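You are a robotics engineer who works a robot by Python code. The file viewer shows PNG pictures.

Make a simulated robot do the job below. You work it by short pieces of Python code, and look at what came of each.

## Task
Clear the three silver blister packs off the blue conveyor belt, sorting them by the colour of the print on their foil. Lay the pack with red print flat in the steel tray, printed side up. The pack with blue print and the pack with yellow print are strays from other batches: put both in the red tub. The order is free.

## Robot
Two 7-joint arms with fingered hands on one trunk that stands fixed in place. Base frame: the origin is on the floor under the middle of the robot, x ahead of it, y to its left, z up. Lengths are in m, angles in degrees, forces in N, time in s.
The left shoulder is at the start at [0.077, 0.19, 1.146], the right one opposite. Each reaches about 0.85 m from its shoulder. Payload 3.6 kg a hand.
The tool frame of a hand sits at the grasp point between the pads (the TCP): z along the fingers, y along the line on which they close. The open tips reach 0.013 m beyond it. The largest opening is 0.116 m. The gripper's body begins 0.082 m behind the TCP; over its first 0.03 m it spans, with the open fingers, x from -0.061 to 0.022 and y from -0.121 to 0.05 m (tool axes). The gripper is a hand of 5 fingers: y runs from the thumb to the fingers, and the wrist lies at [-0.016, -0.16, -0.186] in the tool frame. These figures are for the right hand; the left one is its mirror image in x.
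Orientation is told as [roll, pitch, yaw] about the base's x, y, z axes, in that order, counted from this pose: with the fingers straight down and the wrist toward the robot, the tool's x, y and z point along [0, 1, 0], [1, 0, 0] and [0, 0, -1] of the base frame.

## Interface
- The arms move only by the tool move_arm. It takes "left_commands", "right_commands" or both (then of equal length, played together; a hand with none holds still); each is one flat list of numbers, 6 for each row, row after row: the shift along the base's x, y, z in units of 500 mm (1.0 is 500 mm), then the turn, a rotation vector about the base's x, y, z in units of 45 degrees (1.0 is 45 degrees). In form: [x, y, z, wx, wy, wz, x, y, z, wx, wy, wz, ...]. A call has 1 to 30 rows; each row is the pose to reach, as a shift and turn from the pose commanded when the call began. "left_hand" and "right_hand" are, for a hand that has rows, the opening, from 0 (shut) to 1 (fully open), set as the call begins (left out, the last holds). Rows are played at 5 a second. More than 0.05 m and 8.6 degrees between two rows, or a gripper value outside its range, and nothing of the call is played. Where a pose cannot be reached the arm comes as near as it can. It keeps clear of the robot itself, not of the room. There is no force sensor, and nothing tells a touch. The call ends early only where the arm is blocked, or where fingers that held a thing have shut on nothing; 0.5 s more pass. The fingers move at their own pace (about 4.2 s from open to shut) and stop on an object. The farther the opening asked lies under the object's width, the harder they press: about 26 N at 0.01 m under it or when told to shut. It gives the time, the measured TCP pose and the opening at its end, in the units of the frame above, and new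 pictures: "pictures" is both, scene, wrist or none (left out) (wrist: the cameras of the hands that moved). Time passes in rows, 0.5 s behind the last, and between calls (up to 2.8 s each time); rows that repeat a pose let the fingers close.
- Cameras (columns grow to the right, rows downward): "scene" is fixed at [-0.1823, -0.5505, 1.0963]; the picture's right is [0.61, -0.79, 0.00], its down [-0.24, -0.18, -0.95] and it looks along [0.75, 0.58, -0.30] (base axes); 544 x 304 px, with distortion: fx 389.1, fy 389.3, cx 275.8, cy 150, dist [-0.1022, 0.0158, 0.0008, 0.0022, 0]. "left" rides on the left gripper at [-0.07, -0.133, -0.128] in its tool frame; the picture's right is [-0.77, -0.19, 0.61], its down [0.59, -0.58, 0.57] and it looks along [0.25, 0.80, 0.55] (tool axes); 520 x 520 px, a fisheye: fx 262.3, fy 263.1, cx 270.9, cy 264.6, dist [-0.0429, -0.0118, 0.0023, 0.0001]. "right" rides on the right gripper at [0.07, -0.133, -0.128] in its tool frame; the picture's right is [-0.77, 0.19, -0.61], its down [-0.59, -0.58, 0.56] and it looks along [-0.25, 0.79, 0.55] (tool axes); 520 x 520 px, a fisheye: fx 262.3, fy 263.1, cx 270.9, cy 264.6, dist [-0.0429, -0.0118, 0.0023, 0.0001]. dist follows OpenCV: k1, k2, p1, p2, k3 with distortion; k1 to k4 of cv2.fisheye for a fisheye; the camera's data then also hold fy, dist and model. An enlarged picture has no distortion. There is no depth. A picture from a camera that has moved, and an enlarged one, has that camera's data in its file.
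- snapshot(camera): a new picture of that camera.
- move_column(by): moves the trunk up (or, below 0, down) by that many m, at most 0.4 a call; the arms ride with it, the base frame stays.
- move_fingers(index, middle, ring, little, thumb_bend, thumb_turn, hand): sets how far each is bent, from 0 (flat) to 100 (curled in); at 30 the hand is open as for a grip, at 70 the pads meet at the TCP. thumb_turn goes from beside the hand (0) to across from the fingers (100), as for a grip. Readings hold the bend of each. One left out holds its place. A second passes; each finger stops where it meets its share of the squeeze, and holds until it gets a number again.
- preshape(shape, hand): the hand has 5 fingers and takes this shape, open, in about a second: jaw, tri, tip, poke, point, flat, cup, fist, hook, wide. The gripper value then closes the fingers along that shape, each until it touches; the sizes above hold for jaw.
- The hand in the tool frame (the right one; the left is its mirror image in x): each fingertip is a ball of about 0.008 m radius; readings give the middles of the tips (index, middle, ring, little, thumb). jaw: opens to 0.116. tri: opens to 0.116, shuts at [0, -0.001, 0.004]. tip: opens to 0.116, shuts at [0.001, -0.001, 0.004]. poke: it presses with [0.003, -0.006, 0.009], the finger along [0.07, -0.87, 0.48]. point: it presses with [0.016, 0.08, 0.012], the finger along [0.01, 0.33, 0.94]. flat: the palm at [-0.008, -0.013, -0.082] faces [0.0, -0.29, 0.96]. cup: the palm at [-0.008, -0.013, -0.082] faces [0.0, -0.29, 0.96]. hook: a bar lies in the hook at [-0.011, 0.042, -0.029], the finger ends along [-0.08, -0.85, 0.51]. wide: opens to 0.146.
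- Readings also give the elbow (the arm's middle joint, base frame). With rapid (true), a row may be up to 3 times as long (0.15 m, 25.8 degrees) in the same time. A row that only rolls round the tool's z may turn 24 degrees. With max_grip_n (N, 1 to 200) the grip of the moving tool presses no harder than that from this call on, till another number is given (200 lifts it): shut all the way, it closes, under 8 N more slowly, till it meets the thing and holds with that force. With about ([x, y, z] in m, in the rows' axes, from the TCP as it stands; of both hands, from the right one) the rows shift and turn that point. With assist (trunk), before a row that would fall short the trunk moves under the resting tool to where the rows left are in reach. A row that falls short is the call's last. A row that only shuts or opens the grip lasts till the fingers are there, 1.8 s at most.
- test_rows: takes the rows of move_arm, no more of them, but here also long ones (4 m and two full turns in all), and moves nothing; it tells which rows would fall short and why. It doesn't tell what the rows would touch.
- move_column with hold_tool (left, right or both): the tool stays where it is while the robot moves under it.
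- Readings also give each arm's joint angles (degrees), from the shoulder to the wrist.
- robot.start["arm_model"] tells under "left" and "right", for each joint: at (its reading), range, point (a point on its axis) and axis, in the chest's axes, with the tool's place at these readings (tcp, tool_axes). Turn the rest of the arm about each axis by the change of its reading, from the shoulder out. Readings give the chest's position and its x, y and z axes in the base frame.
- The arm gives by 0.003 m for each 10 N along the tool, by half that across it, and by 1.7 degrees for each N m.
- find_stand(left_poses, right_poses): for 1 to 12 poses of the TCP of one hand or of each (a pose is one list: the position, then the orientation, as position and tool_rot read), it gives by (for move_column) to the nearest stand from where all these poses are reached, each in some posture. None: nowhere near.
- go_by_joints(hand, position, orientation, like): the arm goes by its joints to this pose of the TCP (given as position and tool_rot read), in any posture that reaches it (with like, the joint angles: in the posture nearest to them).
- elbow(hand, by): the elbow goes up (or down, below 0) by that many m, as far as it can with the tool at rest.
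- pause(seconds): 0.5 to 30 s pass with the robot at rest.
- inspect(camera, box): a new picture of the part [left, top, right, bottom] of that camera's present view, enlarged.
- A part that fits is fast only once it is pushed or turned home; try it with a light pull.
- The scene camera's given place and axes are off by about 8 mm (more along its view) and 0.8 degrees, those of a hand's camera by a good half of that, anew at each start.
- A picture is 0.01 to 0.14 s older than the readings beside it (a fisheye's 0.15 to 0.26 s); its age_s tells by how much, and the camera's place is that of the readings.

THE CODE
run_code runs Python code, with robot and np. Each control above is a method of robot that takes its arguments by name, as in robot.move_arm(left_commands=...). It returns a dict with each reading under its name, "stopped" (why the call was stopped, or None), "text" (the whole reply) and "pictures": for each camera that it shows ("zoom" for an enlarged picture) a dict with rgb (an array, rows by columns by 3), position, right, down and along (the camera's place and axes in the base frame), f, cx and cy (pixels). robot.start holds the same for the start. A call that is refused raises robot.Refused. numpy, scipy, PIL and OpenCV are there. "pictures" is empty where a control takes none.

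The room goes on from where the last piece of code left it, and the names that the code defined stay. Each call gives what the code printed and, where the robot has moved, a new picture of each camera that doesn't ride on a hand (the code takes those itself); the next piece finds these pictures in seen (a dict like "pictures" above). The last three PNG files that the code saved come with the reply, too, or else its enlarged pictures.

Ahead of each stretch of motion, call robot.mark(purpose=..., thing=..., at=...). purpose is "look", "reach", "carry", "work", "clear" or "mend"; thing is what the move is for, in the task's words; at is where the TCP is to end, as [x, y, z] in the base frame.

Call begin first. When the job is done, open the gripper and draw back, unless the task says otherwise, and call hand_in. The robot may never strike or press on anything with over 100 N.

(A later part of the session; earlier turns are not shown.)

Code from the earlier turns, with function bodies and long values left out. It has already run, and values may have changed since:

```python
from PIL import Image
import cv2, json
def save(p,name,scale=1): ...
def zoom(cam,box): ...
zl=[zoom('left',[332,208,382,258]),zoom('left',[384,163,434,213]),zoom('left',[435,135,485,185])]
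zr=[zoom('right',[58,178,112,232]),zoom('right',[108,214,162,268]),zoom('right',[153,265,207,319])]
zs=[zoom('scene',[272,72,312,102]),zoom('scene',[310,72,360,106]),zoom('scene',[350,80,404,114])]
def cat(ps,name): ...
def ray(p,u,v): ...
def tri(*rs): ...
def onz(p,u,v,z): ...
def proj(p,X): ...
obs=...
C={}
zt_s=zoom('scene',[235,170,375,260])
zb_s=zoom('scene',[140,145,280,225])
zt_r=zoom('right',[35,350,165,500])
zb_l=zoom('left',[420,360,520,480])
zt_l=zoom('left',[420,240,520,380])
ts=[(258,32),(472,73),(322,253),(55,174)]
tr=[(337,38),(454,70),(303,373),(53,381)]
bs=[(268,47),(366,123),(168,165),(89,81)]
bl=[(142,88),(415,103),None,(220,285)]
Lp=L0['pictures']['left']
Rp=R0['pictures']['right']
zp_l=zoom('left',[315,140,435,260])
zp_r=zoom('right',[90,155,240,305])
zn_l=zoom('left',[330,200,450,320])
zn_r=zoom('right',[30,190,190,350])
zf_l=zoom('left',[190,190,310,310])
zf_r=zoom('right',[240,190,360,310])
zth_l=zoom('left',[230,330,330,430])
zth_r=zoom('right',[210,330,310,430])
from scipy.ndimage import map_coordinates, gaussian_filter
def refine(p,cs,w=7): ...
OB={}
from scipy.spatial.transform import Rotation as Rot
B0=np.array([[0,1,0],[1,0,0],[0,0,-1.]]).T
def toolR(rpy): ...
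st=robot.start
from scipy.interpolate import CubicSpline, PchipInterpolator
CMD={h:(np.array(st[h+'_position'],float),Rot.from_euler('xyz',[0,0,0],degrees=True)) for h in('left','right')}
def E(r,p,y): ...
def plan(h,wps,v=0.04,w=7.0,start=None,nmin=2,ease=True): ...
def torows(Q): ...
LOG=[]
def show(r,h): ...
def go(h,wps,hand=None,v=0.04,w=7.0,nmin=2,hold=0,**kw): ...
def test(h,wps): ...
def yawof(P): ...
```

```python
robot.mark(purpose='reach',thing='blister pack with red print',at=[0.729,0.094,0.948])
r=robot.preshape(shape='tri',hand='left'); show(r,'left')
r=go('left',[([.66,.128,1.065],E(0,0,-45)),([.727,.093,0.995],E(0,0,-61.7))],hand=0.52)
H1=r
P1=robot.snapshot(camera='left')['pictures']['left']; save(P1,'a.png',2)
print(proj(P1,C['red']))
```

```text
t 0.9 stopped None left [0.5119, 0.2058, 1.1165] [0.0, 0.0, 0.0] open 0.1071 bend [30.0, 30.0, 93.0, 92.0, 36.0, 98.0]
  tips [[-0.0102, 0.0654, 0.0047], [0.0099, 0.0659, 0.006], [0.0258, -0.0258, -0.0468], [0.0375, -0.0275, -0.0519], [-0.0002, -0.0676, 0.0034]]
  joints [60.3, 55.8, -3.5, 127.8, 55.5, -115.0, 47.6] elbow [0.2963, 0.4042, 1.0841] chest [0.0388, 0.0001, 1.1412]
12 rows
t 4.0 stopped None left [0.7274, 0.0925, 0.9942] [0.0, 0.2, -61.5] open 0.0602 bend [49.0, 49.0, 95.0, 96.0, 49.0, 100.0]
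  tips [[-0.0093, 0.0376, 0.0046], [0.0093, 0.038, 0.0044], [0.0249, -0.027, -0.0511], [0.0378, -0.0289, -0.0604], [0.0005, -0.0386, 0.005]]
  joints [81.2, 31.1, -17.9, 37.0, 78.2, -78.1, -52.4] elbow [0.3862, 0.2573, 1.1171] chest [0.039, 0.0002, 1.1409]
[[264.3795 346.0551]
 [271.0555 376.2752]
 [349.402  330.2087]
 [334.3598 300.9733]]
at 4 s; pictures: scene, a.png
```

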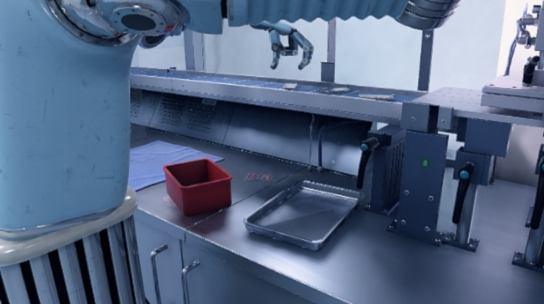

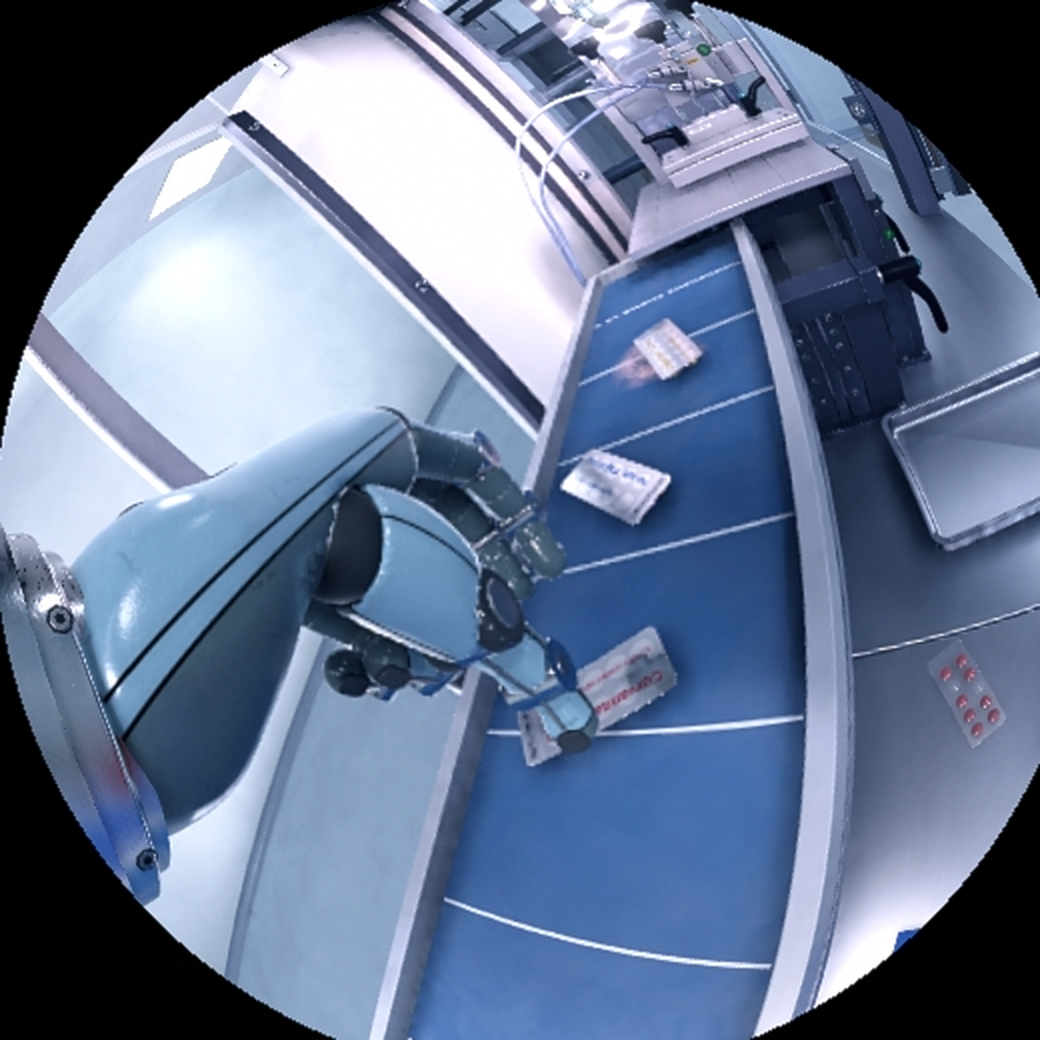

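```python
z1=[zoom('left',[245,280,355,390]),zoom('left',[275,210,341,276]),zoom('left',[309,150,359,200])]
z1f=zoom('left',[225,235,305,315])
cat(z1,'a.png')
zs1=zoom('scene',[262,45,332,100]); zr1=zoom('right',[50,140,140,230])
cat([z1f,zr1],'b.png'); save(zs1,'c.png',2)
for z,k in zip(z1,C): print(k,proj(z,C[k]).round(0).tolist())
def tipsW(r,h): return np.array(r[h+'_position'])+np.array(r[h+'_fingertips'])@toolR(r[h+'_tool_rot']).T
T=tipsW(H1,'left')[[0,1,4]]
print(T,proj(z1f,T),proj(z1[0],T),proj(zr1,T),proj(zs1,T)*2,proj(zs1,C['red'])*2,sep='\n')
```

```text
red [[94.0, 279.0], [122.0, 422.0], [459.0, 219.0], [387.0, 89.0]]
blue [[365.0, 343.0], [518.0, 156.0], [195.0, 65.0], [70.0, 213.0]]
yellow [[276.0, 77.0], [129.0, 190.0], [249.0, 343.0], [429.0, 216.0]]
[[0.7372 0.055  0.9895]
 [0.7537 0.0636 0.9897]
 [0.7094 0.1267 0.9893]]
[[311.1307 274.5155]
 [205.1784 350.44  ]
 [386.664  805.9776]]
[[129.5442  -9.8103]
 [ 61.8321  38.7117]
 [177.8162 329.8371]]
[[383.4519 346.1429]
 [391.4511 329.2758]
 [223.7269 277.7704]]
[[639.7174 265.6985]
 [647.6364 257.8434]
 [346.9174 257.8004]]
[[575.9523 417.0274]
 [445.5403 412.9178]
 [402.5399 459.522 ]
 [542.3178 464.4761]]
at 4 s; pictures: a.png, b.png, c.png
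```

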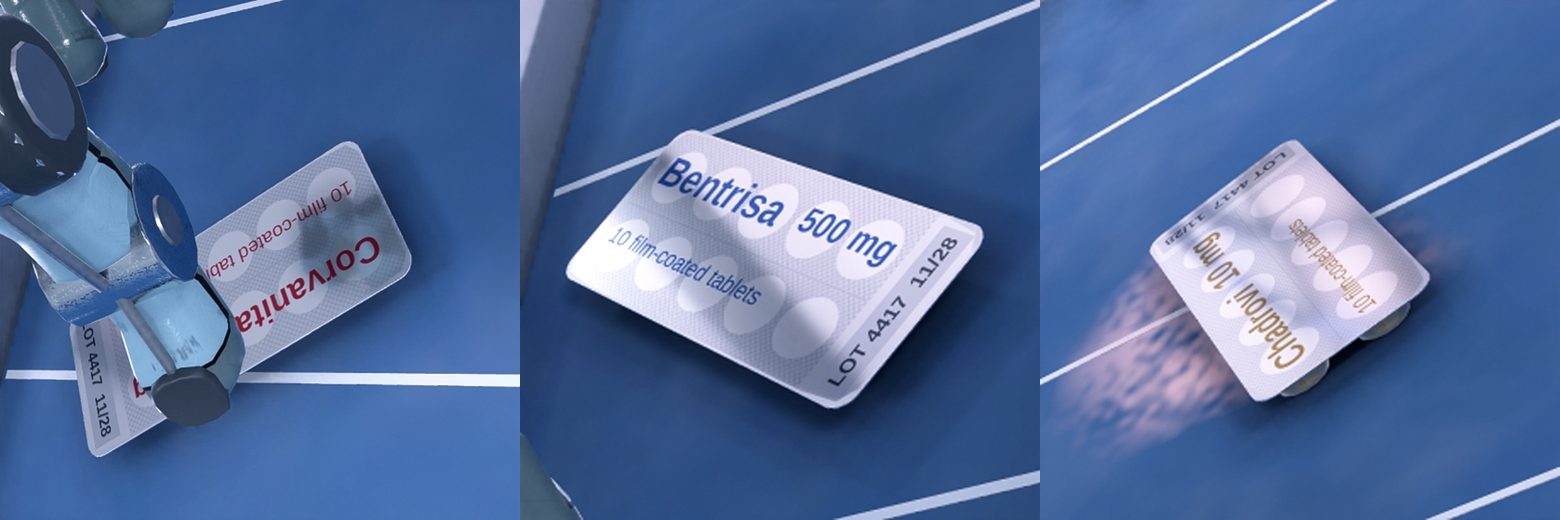

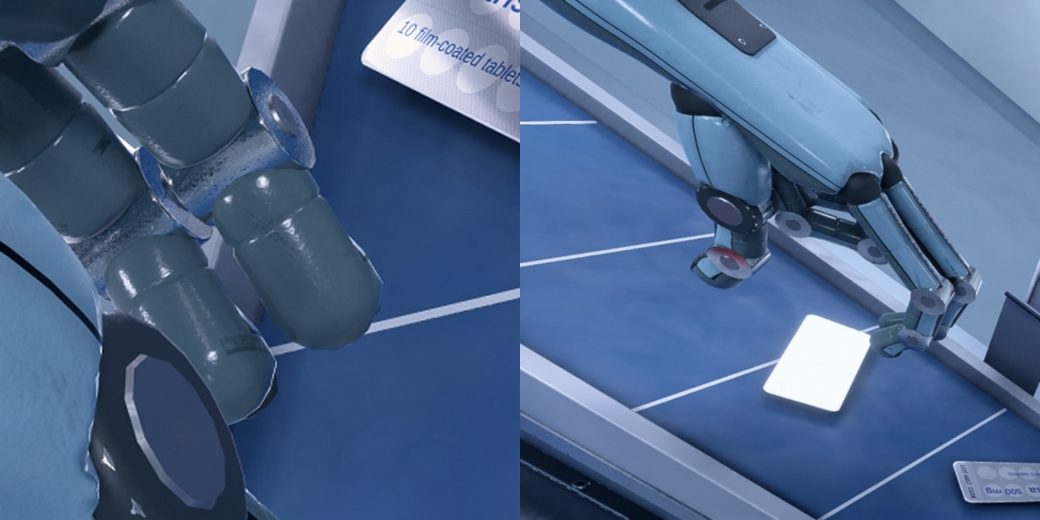

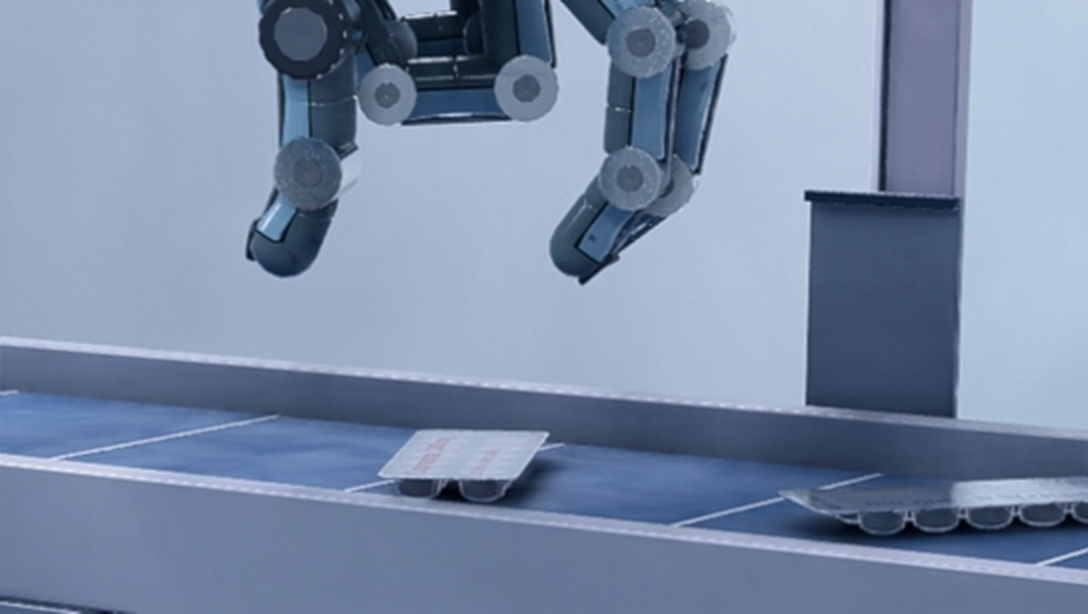

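```python
from scipy.optimize import least_squares
names=['red','blue','yellow']
OBS=[] # (cam, shot, pic, kind, key, uv, sigma_px)
for i,k in enumerate(names):
    for j in range(4):
        OBS.append(('left','L0',zl[i],'c',(i,j),OB[k][0][j],1.5)); OBS.append(('right','R0',zr[i],'c',(i,j),OB[k][1][j],1.5 if i else 3))
b1=refine(z1[1],[(320,413),(467,229),(168,126),(43,275)]); y1=refine(z1[2],[(253,135),(106,246),(220,405),(394,279)])
print(b1,y1)
for j in range(4):
    OBS.append(('left','L1',z1[1],'c',(1,j),b1[j],1.5)); OBS.append(('left','L1',z1[2],'c',(2,j),y1[j],1.5))
for j,uv in ((1,(93,461)),(2,(415,270)),(3,(353,137))): OBS.append(('left','L1',z1[0],'c',(0,j),uv,2))
for j,uv in enumerate([(330,119),(207,117),(168,161),(297,163)]): OBS.append(('scene','S',zs[0],'c',(0,j),uv,3))
for j,uv in enumerate([(420,163),(414,140),(106,130),(100,153)]): OBS.append(('scene','S',zs[2],'c',(2,j),uv,3))
T0l=tipsW(st,'left');T0r=tipsW(st,'right');T1=tipsW(H1,'left')
OBS+=[('left','L0',zf_l,'own',T0l[0],(339,310),3),('left','L0',zf_l,'own',T0l[1],(279,357),3),
      ('right','R0',zf_r,'own',T0r[0],(136,311),3),('right','R0',zf_r,'own',T0r[1],(197,357),3),
      ('left','L1',z1f,'own',T1[0],(322,291),4),('left','L1',z1f,'own',T1[1],(218,366),5),
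      ('scene','S',zs1,'p',T1[0],(579/2,248/2),2),('scene','S',zs1,'p',T1[4],(284/2,244/2),2),
      ('right','R0',zr1,'p',T1[0],(366,341),4)]
FREE={'plateL':[('left','L0',zp_l,(71,232)),('right','R0',zp_r,(209,114)),('scene','S',zs1,(805/2,191/2))],
      'plateR':[('left','L0',zp_l,(134,183)),('right','R0',zp_r,(268,155)),('scene','S',zs1,(958/2,197/2))],
      'line0':[('left','L0',zl[0],(86,190)),('right','R0',zr[0],(414,209)),('scene','S',zs1,(563/2,444/2))],
      'line1':[('left','L0',zp_l,(204,285)),('right','R0',zp_r,(210,239)),('scene','S',zs1,(877/2,474/2))],
      'line2':[('left','L0',zl[1],(243,126)),('right','R0',zp_r,(324,319)),('left','L1',z1[1],(34,193))],
      'line3':[('left','L0',zl[2],(52,259)),('right','R0',zr[2],(468,73)),('scene','S',zs[2],(420,129))],
      'trayFL':[('scene','S',zt_s,ts[0]),('right','R0',zt_r,tr[0]),('left','L0',zt_l,(302,72))],
      'trayFR':[('scene','S',zt_s,ts[1]),('right','R0',zt_r,tr[1]),('left','L0',zt_l,(402,10))],
      'trayNR':[('scene','S',zt_s,ts[2]),('right','R0',zt_r,tr[2])],
      'trayNL':[('scene','S',zt_s,ts[3]),('right','R0',zt_r,tr[3])],
      'cloth':[('scene','S',zb_s,(331,53)),('left','L0',zt_l,(133,141))],
      'tubFL':[('scene','S',zb_s,bs[0]),('left','L0',zb_l,bl[0])],
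      'tubFR':[('scene','S',zb_s,bs[1]),('left','L0',zb_l,bl[1])],
      'tubNL':[('scene','S',zb_s,bs[3]),('left','L0',zb_l,bl[3])],
      'screw2':[('left','L0',Lp,(801/2-.25,157/2-.25)),('right','R0',Rp,(544/2-.25,436/2-.25)),('left','L1',P1,(423/2-.25,286/2-.25))],
      'screw1':[('left','L0',Lp,(471/2-.25,113/2-.25)),('right','R0',Rp,(458/2-.25,93/2-.25))]}
def adj(p,e):
    Rm=np.array([p['right'],p['down'],p['along']]).T; q=dict(p)
    q['position']=np.array(p['position'])+Rm@e[:3]; R2=Rm@Rot.from_rotvec(e[3:]).as_matrix()
    q['right'],q['down'],q['along']=R2.T; return q
def corners(x,y,a,z,L,W):
    u=np.array([np.cos(a),np.sin(a),0]);v=np.array([-np.sin(a),np.cos(a),0]);c=np.array([x,y,z])
    return np.array([c+u*L/2-v*W/2,c+u*L/2+v*W/2,c-u*L/2+v*W/2,c-u*L/2-v*W/2])
cams=['left','right','scene']
def BA(verbose=True):
    global CE,SE,PK,FP,ZF,LW
    shots=sorted({o[1] for o in OBS}); fk=list(FREE)
    x0=np.r_[np.zeros(18),np.zeros(6*len(shots)),np.ravel([[*C[k].mean(0)[:2],np.radians(yawof(C[k]))] for k in names]),.942,.081,.035,np.ravel([tri(*[ray(o[2],*o[3]) for o in FREE[k]])[0] for k in fk])]
    n=18+6*len(shots)
    def un(x): return dict(zip(cams,x[:18].reshape(3,6))),dict(zip(shots,x[18:n].reshape(-1,6))),x[n:n+9].reshape(3,3),x[n+9:n+12],dict(zip(fk,x[n+12:].reshape(-1,3)))
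    def f(x,dbg=False):
        ce,se,pk,(z,L,W),fp=un(x); R=[]
        for cam,sh,p,kind,key,uv,s in OBS:
            X=corners(*pk[key[0]],z,L,W)[key[1]] if kind=='c' else key
            d=proj(adj(p,ce[cam]+(0 if kind=='own' else se[sh])),X)[0]-uv; R.append(d/s)
            if dbg and np.abs(d/s).max()>1.3: print(cam,sh,kind,key,d.round(1))
        for k in fk:
            for cam,sh,p,uv in FREE[k]:
                s=0.7 if 'dist' in p else (5 if k[:2] in('tr','tu') else 3)
                d=proj(adj(p,ce[cam]+se[sh]),fp[k])[0]-uv; R.append(d/s)
                if dbg and np.abs(d/s).max()>1.3: print(k,cam,sh,d.round(1))
        for c in cams: R.append(ce[c]/np.array([.004]*3+[.007]*3)/(2 if c=='scene' else 1))
        for s in shots: R.append(se[s]/np.array([.0004]*3+[.0012]*3))
        return np.concatenate(R)
    s=least_squares(f,x0,x_scale=.001,loss='soft_l1',f_scale=2)
    CE,SE,PK,(ZF,*LW),FP=un(s.x); sd=np.sqrt(np.diag(np.linalg.inv(s.jac.T@s.jac)))
    f(s.x,verbose)
    print('cost',s.cost);print(CE);print(SE);print(PK[:,:2],np.degrees(PK[:,2]),ZF,LW,'sd',sd[n:n+12])
    for k in fk: print(k,FP[k])
BA()
```

```text
[[320.7088 414.5357]
 [473.2517 229.756 ]
 [163.6338 125.7415]
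 [ 38.562  273.2012]] [[251.702  134.8781]
 [105.2629 246.2424]
 [218.2713 406.9448]
 [396.3911 280.3014]]
left L0 own [0.5785 0.1962 1.1113] [1.7 4.5]
left L0 own [0.5779 0.2155 1.1105] [0.9 9.5]
left L1 own [0.7372 0.055  0.9895] [-0.3 -5.2]
cost 23.137955306810497
{'left': array([-0.0001, -0.0023,  0.0017, -0.0038, -0.0063, -0.0042]), 'right': array([-0.0019,  0.0015,  0.0058,  0.0036,  0.0123,  0.0017]), 'scene': array([ 0.0044, -0.0003,  0.0026, -0.0038,  0.0082,  0.011 ])}
{'L0': array([-0.0001,  0.0002,  0.0003, -0.0008, -0.0009,  0.0006]), 'L1': array([ 0.0001, -0.0004, -0.0003,  0.0012,  0.0006, -0.0007]), 'R0': array([ 0.0002, -0.0001,  0.0001,  0.0004,  0.0007,  0.    ]), 'S': array([ 0.    , -0.    ,  0.    , -0.    ,  0.0001,  0.0001])}
[[ 0.746   0.0956]
 [ 0.7568 -0.0447]
 [ 0.7236 -0.1775]] [ 28.1262 141.0272 -67.4283] 0.932381210451792 [np.float64(0.08426192885006532), np.float64(0.03613741619799326)] sd [0.0008 0.0005 0.0044 0.0008 0.0006 0.0038 0.0009 0.0007 0.0039 0.0007 0.0003 0.0002]
plateL [0.849  0.0558 0.9948]
plateR [0.8504 0.0098 0.9947]
line0 [0.8149 0.1103 0.9257]
line1 [0.8145 0.0105 0.9258]
line2 [ 0.8151 -0.0897  0.9256]
line3 [ 0.8147 -0.1894  0.9258]
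trayFL [ 0.5575 -0.0707  0.7412]
trayFR [ 0.5764 -0.2276  0.7427]
trayNR [ 0.3311 -0.2581  0.7391]
trayNL [ 0.3144 -0.0976  0.7398]
cloth [0.5957 0.2259 0.7238]
tubFL [0.4427 0.1289 0.7901]
tubFR [ 0.3849 -0.0121  0.7886]
tubNL [0.3339 0.1706 0.7898]
screw2 [ 0.898  -0.2364  1.0752]
screw1 [0.8996 0.0494 1.3043]
at 4 s; pictures: none, as the robot has not moved
```

```python
robot.mark(purpose='reach',thing='blister pack with red print',at=[0.744,0.095,0.940])
r=go('left',[([.742,.094,.965],E(0,0,-62)),([.7438,.0950,0.9405],E(0,0,-62))],v=0.02)
H2=r
zs2=zoom('scene',[262,62,322,102]); z2=zoom('left',[220,240,350,400]); zr2=zoom('right',[50,160,130,240])
save(zs2,'a.png',2); cat([z2,zr2],'b.png')
print(tipsW(r,'left'))
```

```text
5 rows
t 5.5 stopped None left [0.7417, 0.0923, 0.9395] [0.1, 0.1, -62.3] open 0.0602 bend [49.0, 49.0, 95.0, 96.0, 49.0, 100.0]
  tips [[-0.0093, 0.0376, 0.0046], [0.0093, 0.038, 0.0044], [0.0249, -0.027, -0.0511], [0.0378, -0.0289, -0.0604], [0.0005, -0.0386, 0.005]]
  joints [87.8, 25.8, -22.4, 11.6, 84.8, -72.0, -70.2] elbow [0.3885, 0.2171, 1.1396] chest [0.039, -0.0001, 1.1408]
[[0.7509 0.0547 0.9348]
 [0.7676 0.063  0.935 ]
 [0.7512 0.1277 0.9907]
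 [0.7617 0.1353 1.    ]
 [0.7242 0.1267 0.9346]]
at 6 s; pictures: scene, a.png, b.png
```

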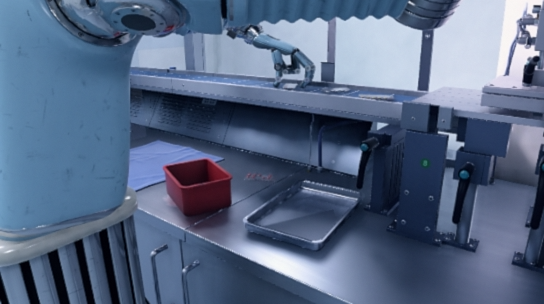

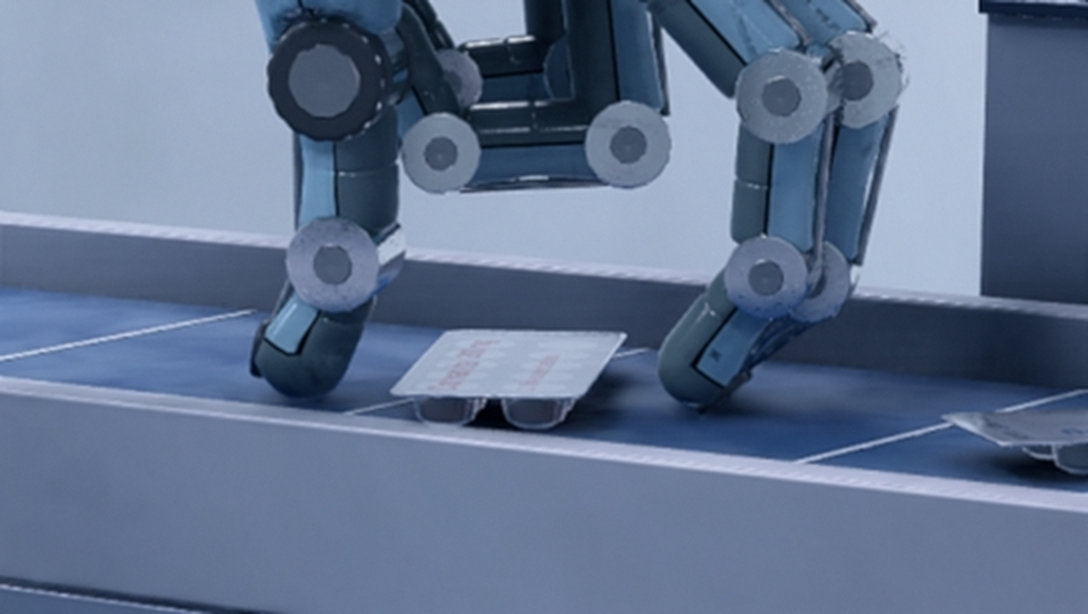

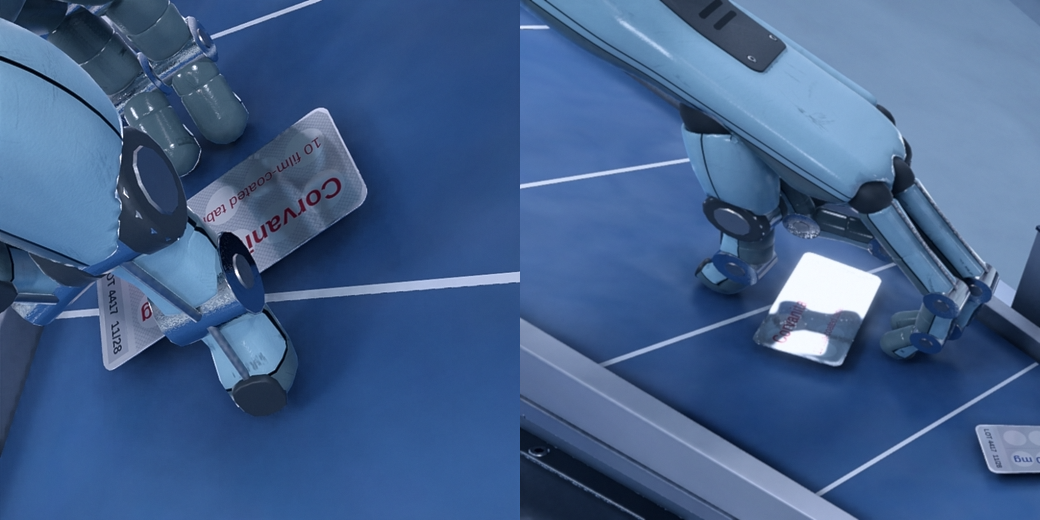

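```python
print(H2['text'])
s=robot.snapshot(camera='left'); print({k:v for k,v in s.items() if k!='pictures'})
print(z2['position'], np.array(H2['left_position'])+toolR(H2['left_tool_rot'])@(toolR(st['left_tool_rot']).T@(Lp['position']-np.array(st['left_position']))))
Pr=corners(*PK[0],ZF,*LW)
print(proj(adj(z2,CE['left']),Pr)); T2=tipsW(H2,'left')
print(proj(adj(zs2,CE['scene']),T2[[0,1,4]])*2, proj(adj(zs2,CE['scene']),Pr)*2, zs2['f'])
print(proj(adj(zr2,CE['right']+SE['R0']),T2[[0,1,4]]), proj(adj(zr2,CE['right']+SE['R0']),Pr))
```

```text
t: 5.5
left_position: [0.7417, 0.0923, 0.9395]
left_tool_rot: [0.1, 0.1, -62.3]
left_opening: 0.0602
left_shape: tri
left_bend: [49.0, 49.0, 95.0, 96.0, 49.0, 100.0]
left_fingertips: [[-0.0093, 0.0376, 0.0046], [0.0093, 0.038, 0.0044], [0.0249, -0.027, -0.0511], [0.0378, -0.0289, -0.0604], [0.0005, -0.0386, 0.005]]
left_joint angles: [87.8, 25.8, -22.4, 11.6, 84.8, -72.0, -70.2]
left_elbow: [0.3885, 0.2171, 1.1396]
right_position: [0.5492, -0.2264, 1.1843]
right_tool_rot: [-0.1, 0.0, 0.0]
right_opening: 0.1157
right_shape: jaw
right_bend: [30.0, 30.0, 30.0, 30.0, 30.0, 98.0]
right_fingertips: [[0.0095, 0.0665, 0.0051], [-0.0099, 0.0662, 0.0053], [-0.0278, 0.0662, 0.0003], [-0.0434, 0.0665, -0.0204], [-0.0001, -0.0668, 0.0051]]
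right_joint angles: [73.7, 63.7, -10.9, 111.7, 62.4, -108.6, 42.6]
right_elbow: [0.3009, -0.4106, 1.154]
left joints allow a turn about the tool's z of: [0.0, 0.0]
trunk travel left (down, up): [-0.334, 0.428]
chest position: [0.039, -0.0001, 1.1408]
chest axes: [[0.9916, 0.0001, -0.1296], [0.0, 1.0, 0.0002], [0.1296, -0.0002, 0.9916]]
{'stopped': None, 'text': 'taken', 'taken': ''}
[0.6185 0.1781 1.0677] [0.6169 0.1763 1.0662]
[[ 97.9593 272.853 ]
 [106.9598 383.2799]
 [374.5854 205.8243]
 [326.3775 109.1667]]
[[706.8615 365.6282]
 [718.5551 350.2396]
 [312.4132 353.1768]] [[629.7912 334.4686]
 [447.3486 331.9235]
 [387.1152 395.8221]
 [582.6293 398.8752]] 2955.0
[[379.2278 346.7739]
 [388.6211 327.1868]
 [206.5435 278.0657]] [[362.4549 277.8026]
 [285.3816 249.9437]
 [229.4286 340.5352]
 [319.4462 366.8633]]
at 6 s; pictures: none, as the robot has not moved
```

```python
def camR(p): return np.array([p['right'],p['down'],p['along']]).T
MOUNT={}
for h,p in(('left',Lp),('right',Rp)):
    Rt=toolR(st[h+'_tool_rot']); MOUNT[h]=(Rt.T@(p['position']-np.array(st[h+'_position'])),Rt.T@camR(p))
def tcp_from(p,h):
    Rt=camR(p)@MOUNT[h][1].T
    return p['position']-Rt@MOUNT[h][0], Rot.from_matrix(Rt@B0.T).as_euler('xyz',degrees=True)
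print(tcp_from(P1,'left'),tcp_from(z2,'left'))
zs2b=zoom('scene',[272,72,314,98]); save(zs2b,'a.png',2)
```

```text
(array([0.7288, 0.0938, 0.9941]), array([  0.1045,   0.1693, -61.5332])) (array([0.7438, 0.0943, 0.9413]), array([  0.1936,   0.014 , -62.1494]))
at 6 s; pictures: a.png
```

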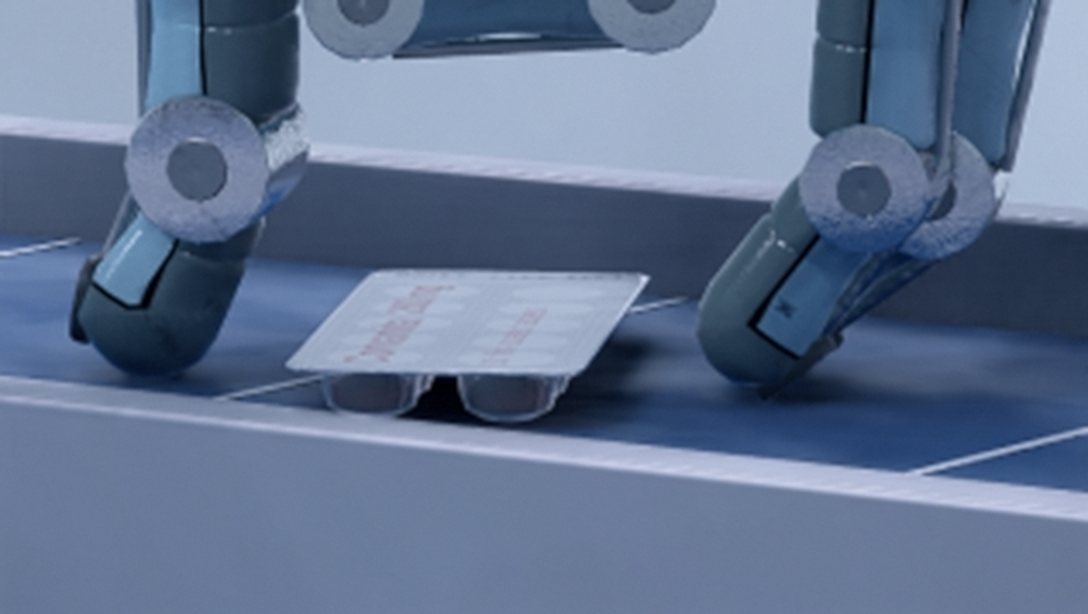

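```python
def tipsC(p,r,h):
    t,e=tcp_from(p,h); return t+np.array(r[h+'_fingertips'])@toolR(e).T
T1=tipsC(P1,H1,'left');T2=tipsC(z2,H2,'left')
OBS=[o for o in OBS if o[3]=='c']
OBS+=[('left','L0',zf_l,'own',T0l[0],(339,310),4),('left','L0',zf_l,'own',T0l[1],(279,357),6),
      ('right','R0',zf_r,'own',T0r[0],(136,311),4),('right','R0',zf_r,'own',T0r[1],(197,357),6),
      ('left','L1',z1f,'own',T1[0],(322,291),5),('left','L1',z1f,'own',T1[1],(218,366),6),
      ('scene','S',zs1,'p',T1[0],(579/2,248/2),2),('scene','S',zs1,'p',T1[4],(284/2,244/2),2),
      ('scene','S',zs2b,'p',T2[0],(752/2,331/2),2.5),('scene','S',zs2b,'p',T2[4],(149/2,309/2),2.5),
      ('right','R0',zr1,'p',T1[0],(366,341),4),('right','R0',zr2,'p',T2[0],(378,342),4)]
for j,uv in ((1,(105,375)),(2,(372,199)),(3,(324,104))): OBS.append(('left','L2',z2,'c',(0,j),uv,2))
for j,uv in enumerate([(653,273),(373,269),(281,372),(581,376)]): OBS.append(('scene','S',zs2b,'c',(0,j),np.array(uv)/2,2))
BA(); print(T2)
q=adj(zs2b,CE['scene']); Pr=corners(*PK[0],ZF,*LW)
for dz in (0.006,0.007,0.008):
    u=(Pr[0]-Pr[3])/np.linalg.norm(Pr[0]-Pr[3]); X=Pr[3]*.76+Pr[2]*.24+u*0.006-[0,0,dz]; print(dz,proj(q,X)*2)
```

```text
left L1 c (0, 1) [-3.2  1.5]
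left L1 c (0, 3) [-0.8 -2.7]
left L0 own [0.5785 0.1962 1.1113] [6.1 4.2]
left L0 own [0.5779 0.2155 1.1105] [5.2 9.3]
scene S p [0.7386 0.0563 0.9894] [-2.7  1.3]
scene S p [0.7531 0.0568 0.9366] [ 5. -6.]
scene S p [0.7262 0.1287 0.9363] [ 3.2 -4. ]
cost 34.08312336321207
{'left': array([-0.0012, -0.0014,  0.0014, -0.0007, -0.0058, -0.0033]), 'right': array([-0.0021,  0.0007,  0.0041,  0.0029,  0.0156,  0.0032]), 'scene': array([ 0.0018, -0.0024,  0.0029, -0.0042,  0.0112,  0.0116])}
{'L0': array([-0.0001, -0.0002,  0.0004,  0.0003, -0.001 ,  0.0002]), 'L1': array([-0.0001, -0.0011, -0.0001,  0.0018,  0.0006, -0.0002]), 'L2': array([ 0.0001,  0.0002, -0.0002, -0.0005,  0.0002, -0.0001]), 'R0': array([ 0.0002, -0.0001,  0.    ,  0.0004,  0.0009,  0.0001]), 'S': array([ 0.    , -0.    ,  0.    , -0.    ,  0.0001,  0.0001])}
[[ 0.7467  0.0952]
 [ 0.7571 -0.045 ]
 [ 0.7235 -0.1778]] [ 27.9106 140.8416 -67.6063] 0.9339642679889969 [np.float64(0.0843695596242013), np.float64(0.036129083756040264)] sd [0.0007 0.0005 0.0039 0.0007 0.0005 0.0036 0.0009 0.0007 0.0037 0.0005 0.0003 0.0002]
plateL [0.8498 0.0552 0.9964]
plateR [0.851  0.0092 0.9963]
line0 [0.8159 0.1098 0.9273]
line1 [0.8151 0.01   0.9273]
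line2 [ 0.8152 -0.0903  0.9273]
line3 [ 0.8146 -0.19    0.9275]
trayFL [ 0.558  -0.0705  0.7427]
trayFR [ 0.5765 -0.2274  0.7443]
trayNR [ 0.331  -0.2572  0.7408]
trayNL [ 0.3148 -0.0968  0.7414]
cloth [0.5971 0.226  0.7252]
tubFL [0.4437 0.1294 0.7917]
tubFR [ 0.3857 -0.0111  0.7901]
tubNL [0.3352 0.1715 0.7913]
screw2 [ 0.8976 -0.2373  1.0772]
screw1 [0.8992 0.0489 1.3063]
[[0.7531 0.0568 0.9366]
 [0.7698 0.0651 0.9369]
 [0.753  0.1298 0.9925]
 [0.7635 0.1374 1.0018]
 [0.7262 0.1287 0.9363]]
0.006 [[513.8076 417.2103]]
0.007 [[513.768  425.5513]]
0.008 [[513.7285 433.8876]]
at 6 s; pictures: none, as the robot has not moved
```

```python
r=robot.move_arm(left_commands=[0]*6,left_hand=0.0,max_grip_n=8); show(r,'left'); H3=r
zs3=zoom('scene',[272,72,314,98]); z3=zoom('left',[220,240,350,400]); zr3=zoom('right',[50,160,130,240])
save(zs3,'a.png',2); cat([z3,zr3],'b.png'); print(tcp_from(z3,'left'))
```

```text
t 7.5 stopped None left [0.741, 0.0941, 0.9417] [0.1, 0.1, -62.3] open 0.0294 bend [59.0, 60.0, 99.0, 100.0, 60.0, 100.0]
  tips [[-0.0088, 0.0222, 0.0037], [0.0091, 0.0232, 0.0037], [0.0269, -0.0272, -0.0586], [0.0365, -0.0288, -0.0673], [0.0003, -0.0227, 0.0046]]
  joints [87.9, 25.8, -22.3, 11.7, 84.7, -72.1, -70.1] elbow [0.3921, 0.2181, 1.141] chest [0.0386, -0.0001, 1.1409]
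(array([0.7424, 0.094 , 0.9416]), array([  0.1579,   0.0589, -62.1853]))
at 7 s; pictures: scene, a.png, b.png
```

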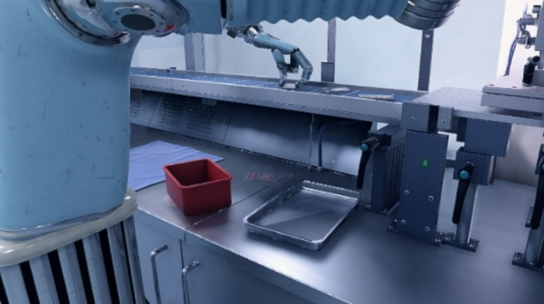

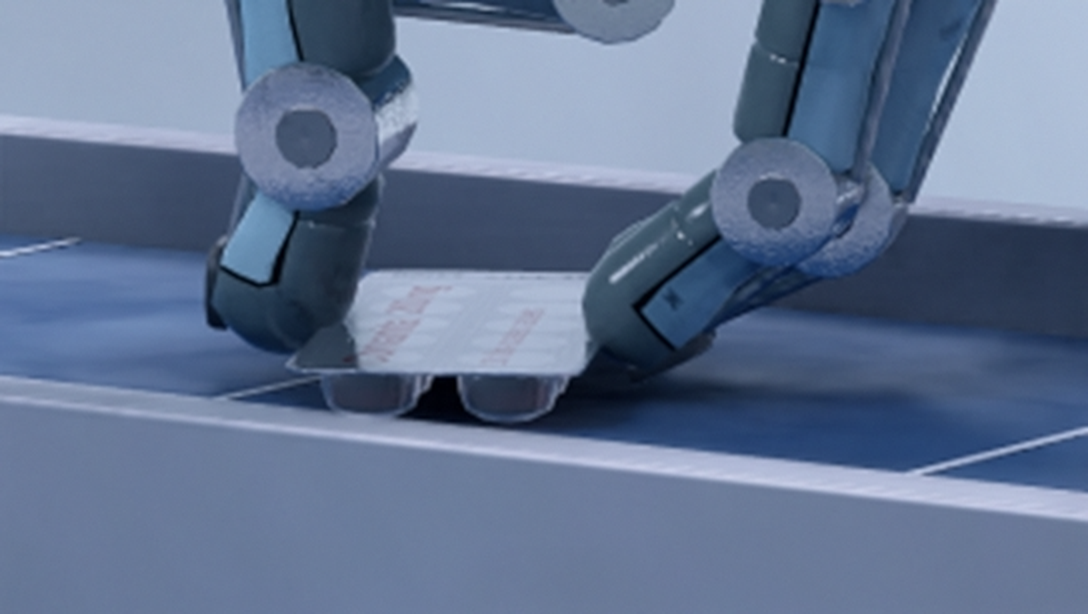

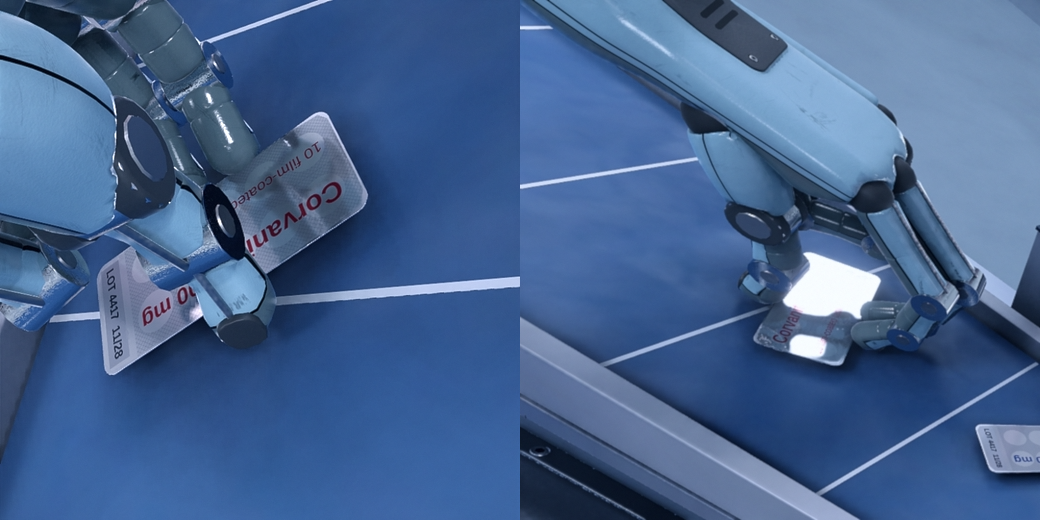

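```python
robot.mark(purpose='mend',thing='blister pack with red print',at=[0.744,0.095,0.938])
r=go('left',[([.7438,.0950,0.9380],E(0,0,-62))],hand=0.36,nmin=3)
zs4=zoom('scene',[272,72,314,98])
r=robot.move_arm(left_commands=[0]*6,left_hand=0.0,max_grip_n=5); show(r,'left'); H5=r
zs5=zoom('scene',[272,72,314,98])
save(zs4,'a.png',2); save(zs5,'b.png',2)
```

```text
3 rows
t 9.2 stopped None left [0.7406, 0.0945, 0.9407] [0.1, 0.0, -62.3] open 0.0438 bend [55.0, 56.0, 95.0, 96.0, 55.0, 100.0]
  tips [[-0.0091, 0.03, 0.0038], [0.0092, 0.0292, 0.0043], [0.0247, -0.0273, -0.051], [0.0368, -0.0275, -0.06], [0.0009, -0.03, 0.0046]]
  joints [86.5, 26.1, -20.4, 14.3, 82.7, -72.4, -68.9] elbow [0.3903, 0.2238, 1.1323] chest [0.0387, -0.0001, 1.141]
t 10.4 stopped None left [0.7403, 0.0936, 0.9401] [0.1, 0.0, -62.0] open 0.0287 bend [58.0, 59.0, 98.0, 99.0, 58.0, 100.0]
  tips [[-0.0098, 0.0249, 0.0035], [0.0095, 0.0243, 0.0038], [0.0255, -0.0281, -0.0562], [0.0374, -0.0285, -0.0648], [-0.0003, -0.0236, 0.0039]]
  joints [86.7, 26.0, -20.4, 13.7, 82.7, -72.3, -69.1] elbow [0.391, 0.2199, 1.1325] chest [0.0386, -0.0, 1.141]
at 10 s; pictures: scene, a.png, b.png
```

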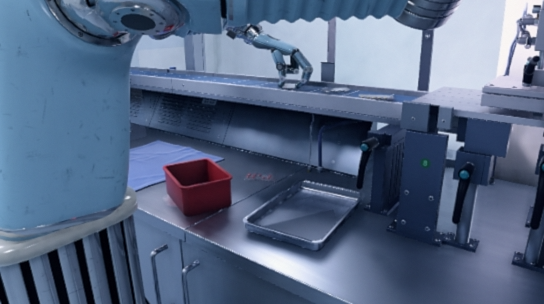

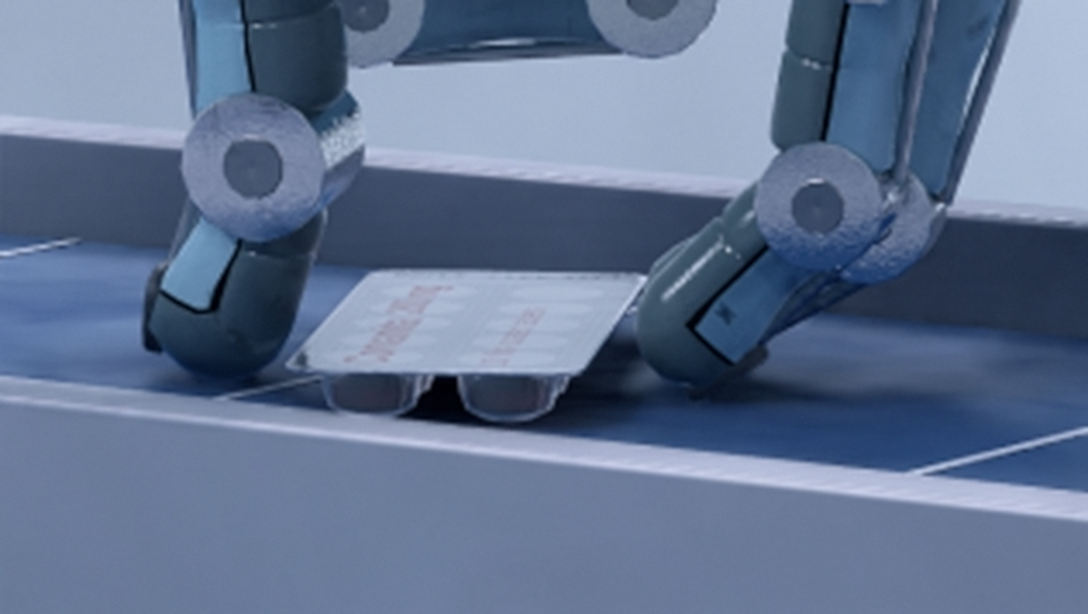

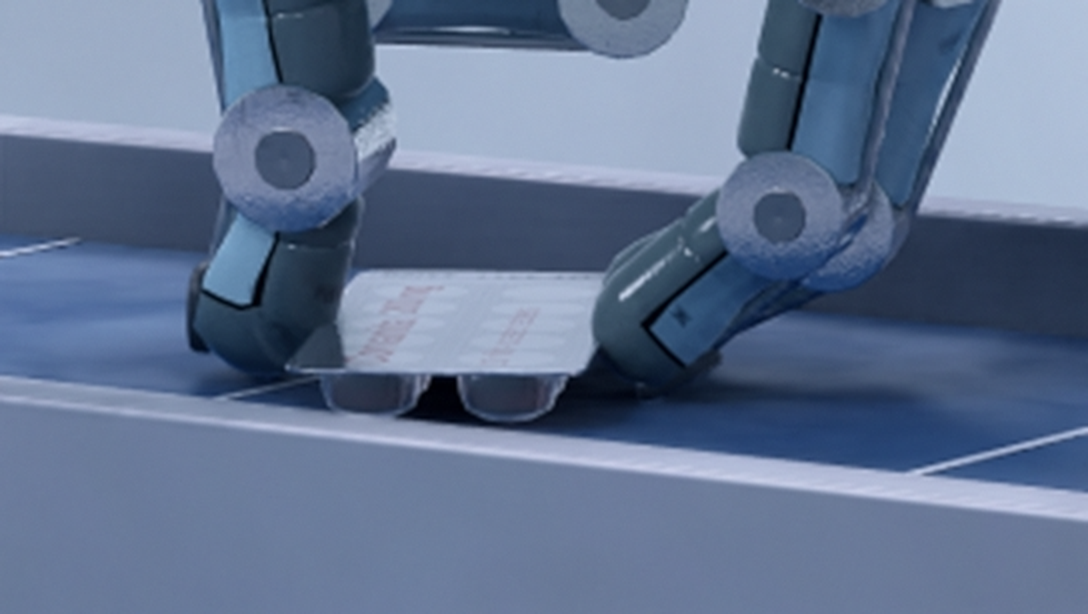

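```python
z5=zoom('left',[220,240,350,400])
robot.mark(purpose='carry',thing='blister pack with red print',at=[0.445,-0.160,0.740])
r=go('left',[([.741,.095,.96],E(0,0,-62)),([.715,.088,0.99],E(0,0,-62))],v=0.025); H6=r
z6=zoom('left',[220,240,350,400]); zs6=zoom('scene',[266,55,320,98])
cat([z5,z6],'a.png'); save(zs6,'b.png',2)
```

```text
5 rows
t 11.8 stopped stopped in row 5 (left hand): the held thing left the tool; the commanded pose is now the measured one left [0.7185, 0.087, 0.9868] [0.2, 0.2, -62.1] open 0.0087 bend [68.0, 69.0, 95.0, 96.0, 66.0, 100.0]
  tips [[-0.0092, 0.0112, 0.0045], [0.0088, 0.0095, 0.0043], [0.0263, -0.0262, -0.0518], [0.0359, -0.0289, -0.0604], [0.0004, -0.0144, 0.0043]]
  joints [78.2, 33.0, -21.4, 43.5, 81.4, -76.7, -49.3] elbow [0.3786, 0.2695, 1.1015] chest [0.0392, -0.0001, 1.1409]
t: 11.8
left_position: [0.7185, 0.087, 0.9868]
left_tool_rot: [0.2, 0.2, -62.1]
left_opening: 0.0087
left_shape: tri
left_bend: [68.0, 69.0, 95.0, 96.0, 66.0, 100.0]
left_fingertips: [[-0.0092, 0.0112, 0.0045], [0.0088, 0.0095, 0.0043], [0.0263, -0.0262, -0.0518], [0.0359, -0.0289, -0.0604], [0.0004, -0.0144, 0.0043]]
left_joint angles: [78.2, 33.0, -21.4, 43.5, 81.4, -76.7, -49.3]
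left_elbow: [0.3786, 0.2695, 1.1015]
right_position: [0.5499, -0.2262, 1.184]
right_tool_rot: [-0.1, 0.0, 0.0]
right_opening: 0.1157
right_shape: jaw
right_bend: [30.0, 30.0, 30.0, 30.0, 30.0, 98.0]
right_fingertips: [[0.0095, 0.0665, 0.0051], [-0.0099, 0.0662, 0.0053], [-0.0278, 0.0662, 0.0003], [-0.0434, 0.0665, -0.0204], [-0.0001, -0.0668, 0.0051]]
right_joint angles: [73.6, 63.7, -10.9, 111.7, 62.3, -108.5, 42.6]
right_elbow: [0.3009, -0.4106, 1.154]
left joints allow a turn about the tool's z of: [0.0, -120.0]
trunk travel left (down, up): [-0.334, 0.429]
chest position: [0.0392, -0.0001, 1.1409]
chest axes: [[0.9916, 0.0, -0.1297], [0.0, 1.0, 0.0002], [0.1297, -0.0002, 0.9916]]
stopped in row 5 (left hand): the held thing left the tool; the commanded pose is now the measured one
at 12 s; pictures: scene, a.png, b.png
```

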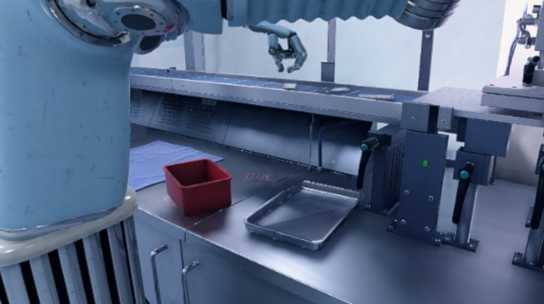

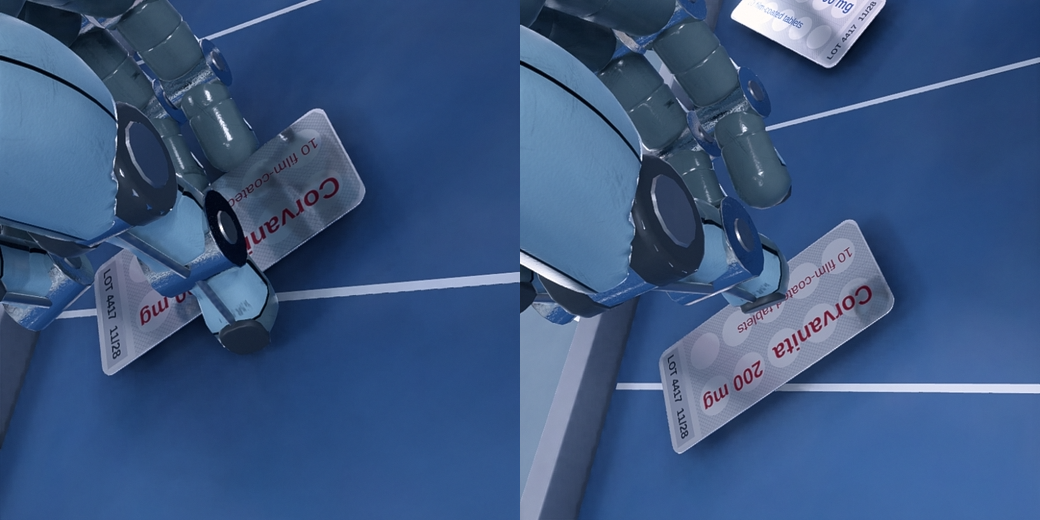

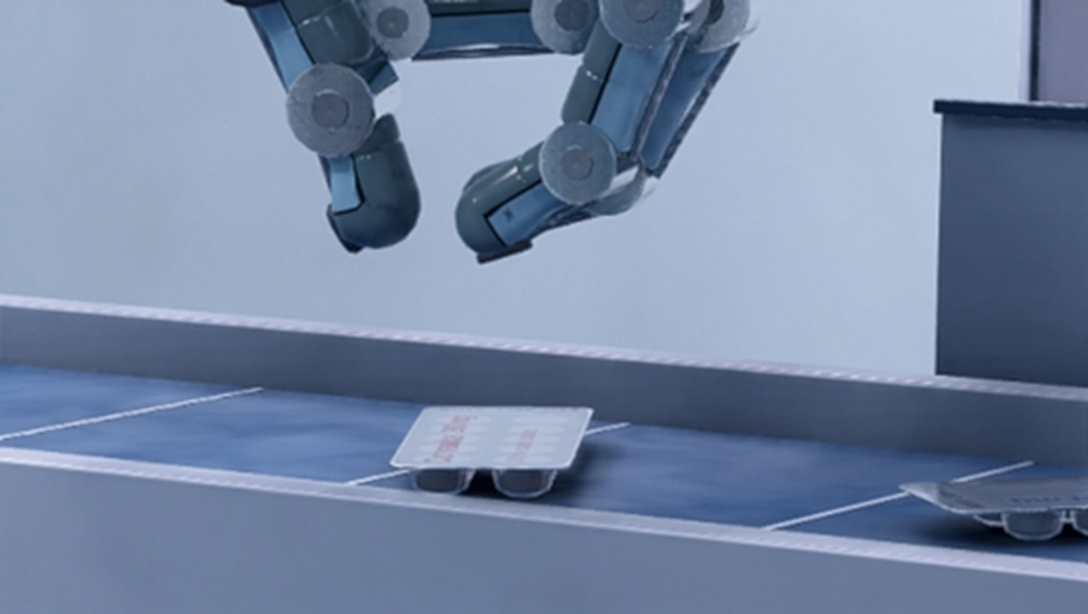

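```python
def packpose(p,cam,cs,z=None,se=0,ref=True):
    cs=refine(p,cs) if ref else np.array(cs,float)
    q=adj(p,CE[cam]+se); P=np.array([onz(q,*c,ZF if z is None else z) for c in cs])
    print('centre',P.mean(0),'yaw',round(yawof(P),1),'sides',[round(float(np.linalg.norm(P[j]-P[(j+1)%4])),4) for j in range(4)]); return P
z7=zoom('left',[220,240,350,400]); zr7=zoom('right',[58,178,112,232]); zs7=zoom('scene',[272,72,314,98]); zs7b=zoom('scene',[270,52,310,78])
cat([z7,zr7],'a.png'); save(zs7,'b.png',2); save(zs7b,'c.png',2)
P=packpose(z7,'left',[(137,352),(158,457),(377,305),(333,216)])
print(tcp_from(z7,'left'), zs7['f'], zs7b['f'])
```

```text
centre [0.7447 0.0973 0.934 ] yaw 30.7 sides [0.0363, 0.0839, 0.0364, 0.0838]
(array([0.7194, 0.089 , 0.9859]), array([  0.2871,   0.1132, -62.0007])) 4547.0 4516.6
at 12 s; pictures: a.png, b.png, c.png
```

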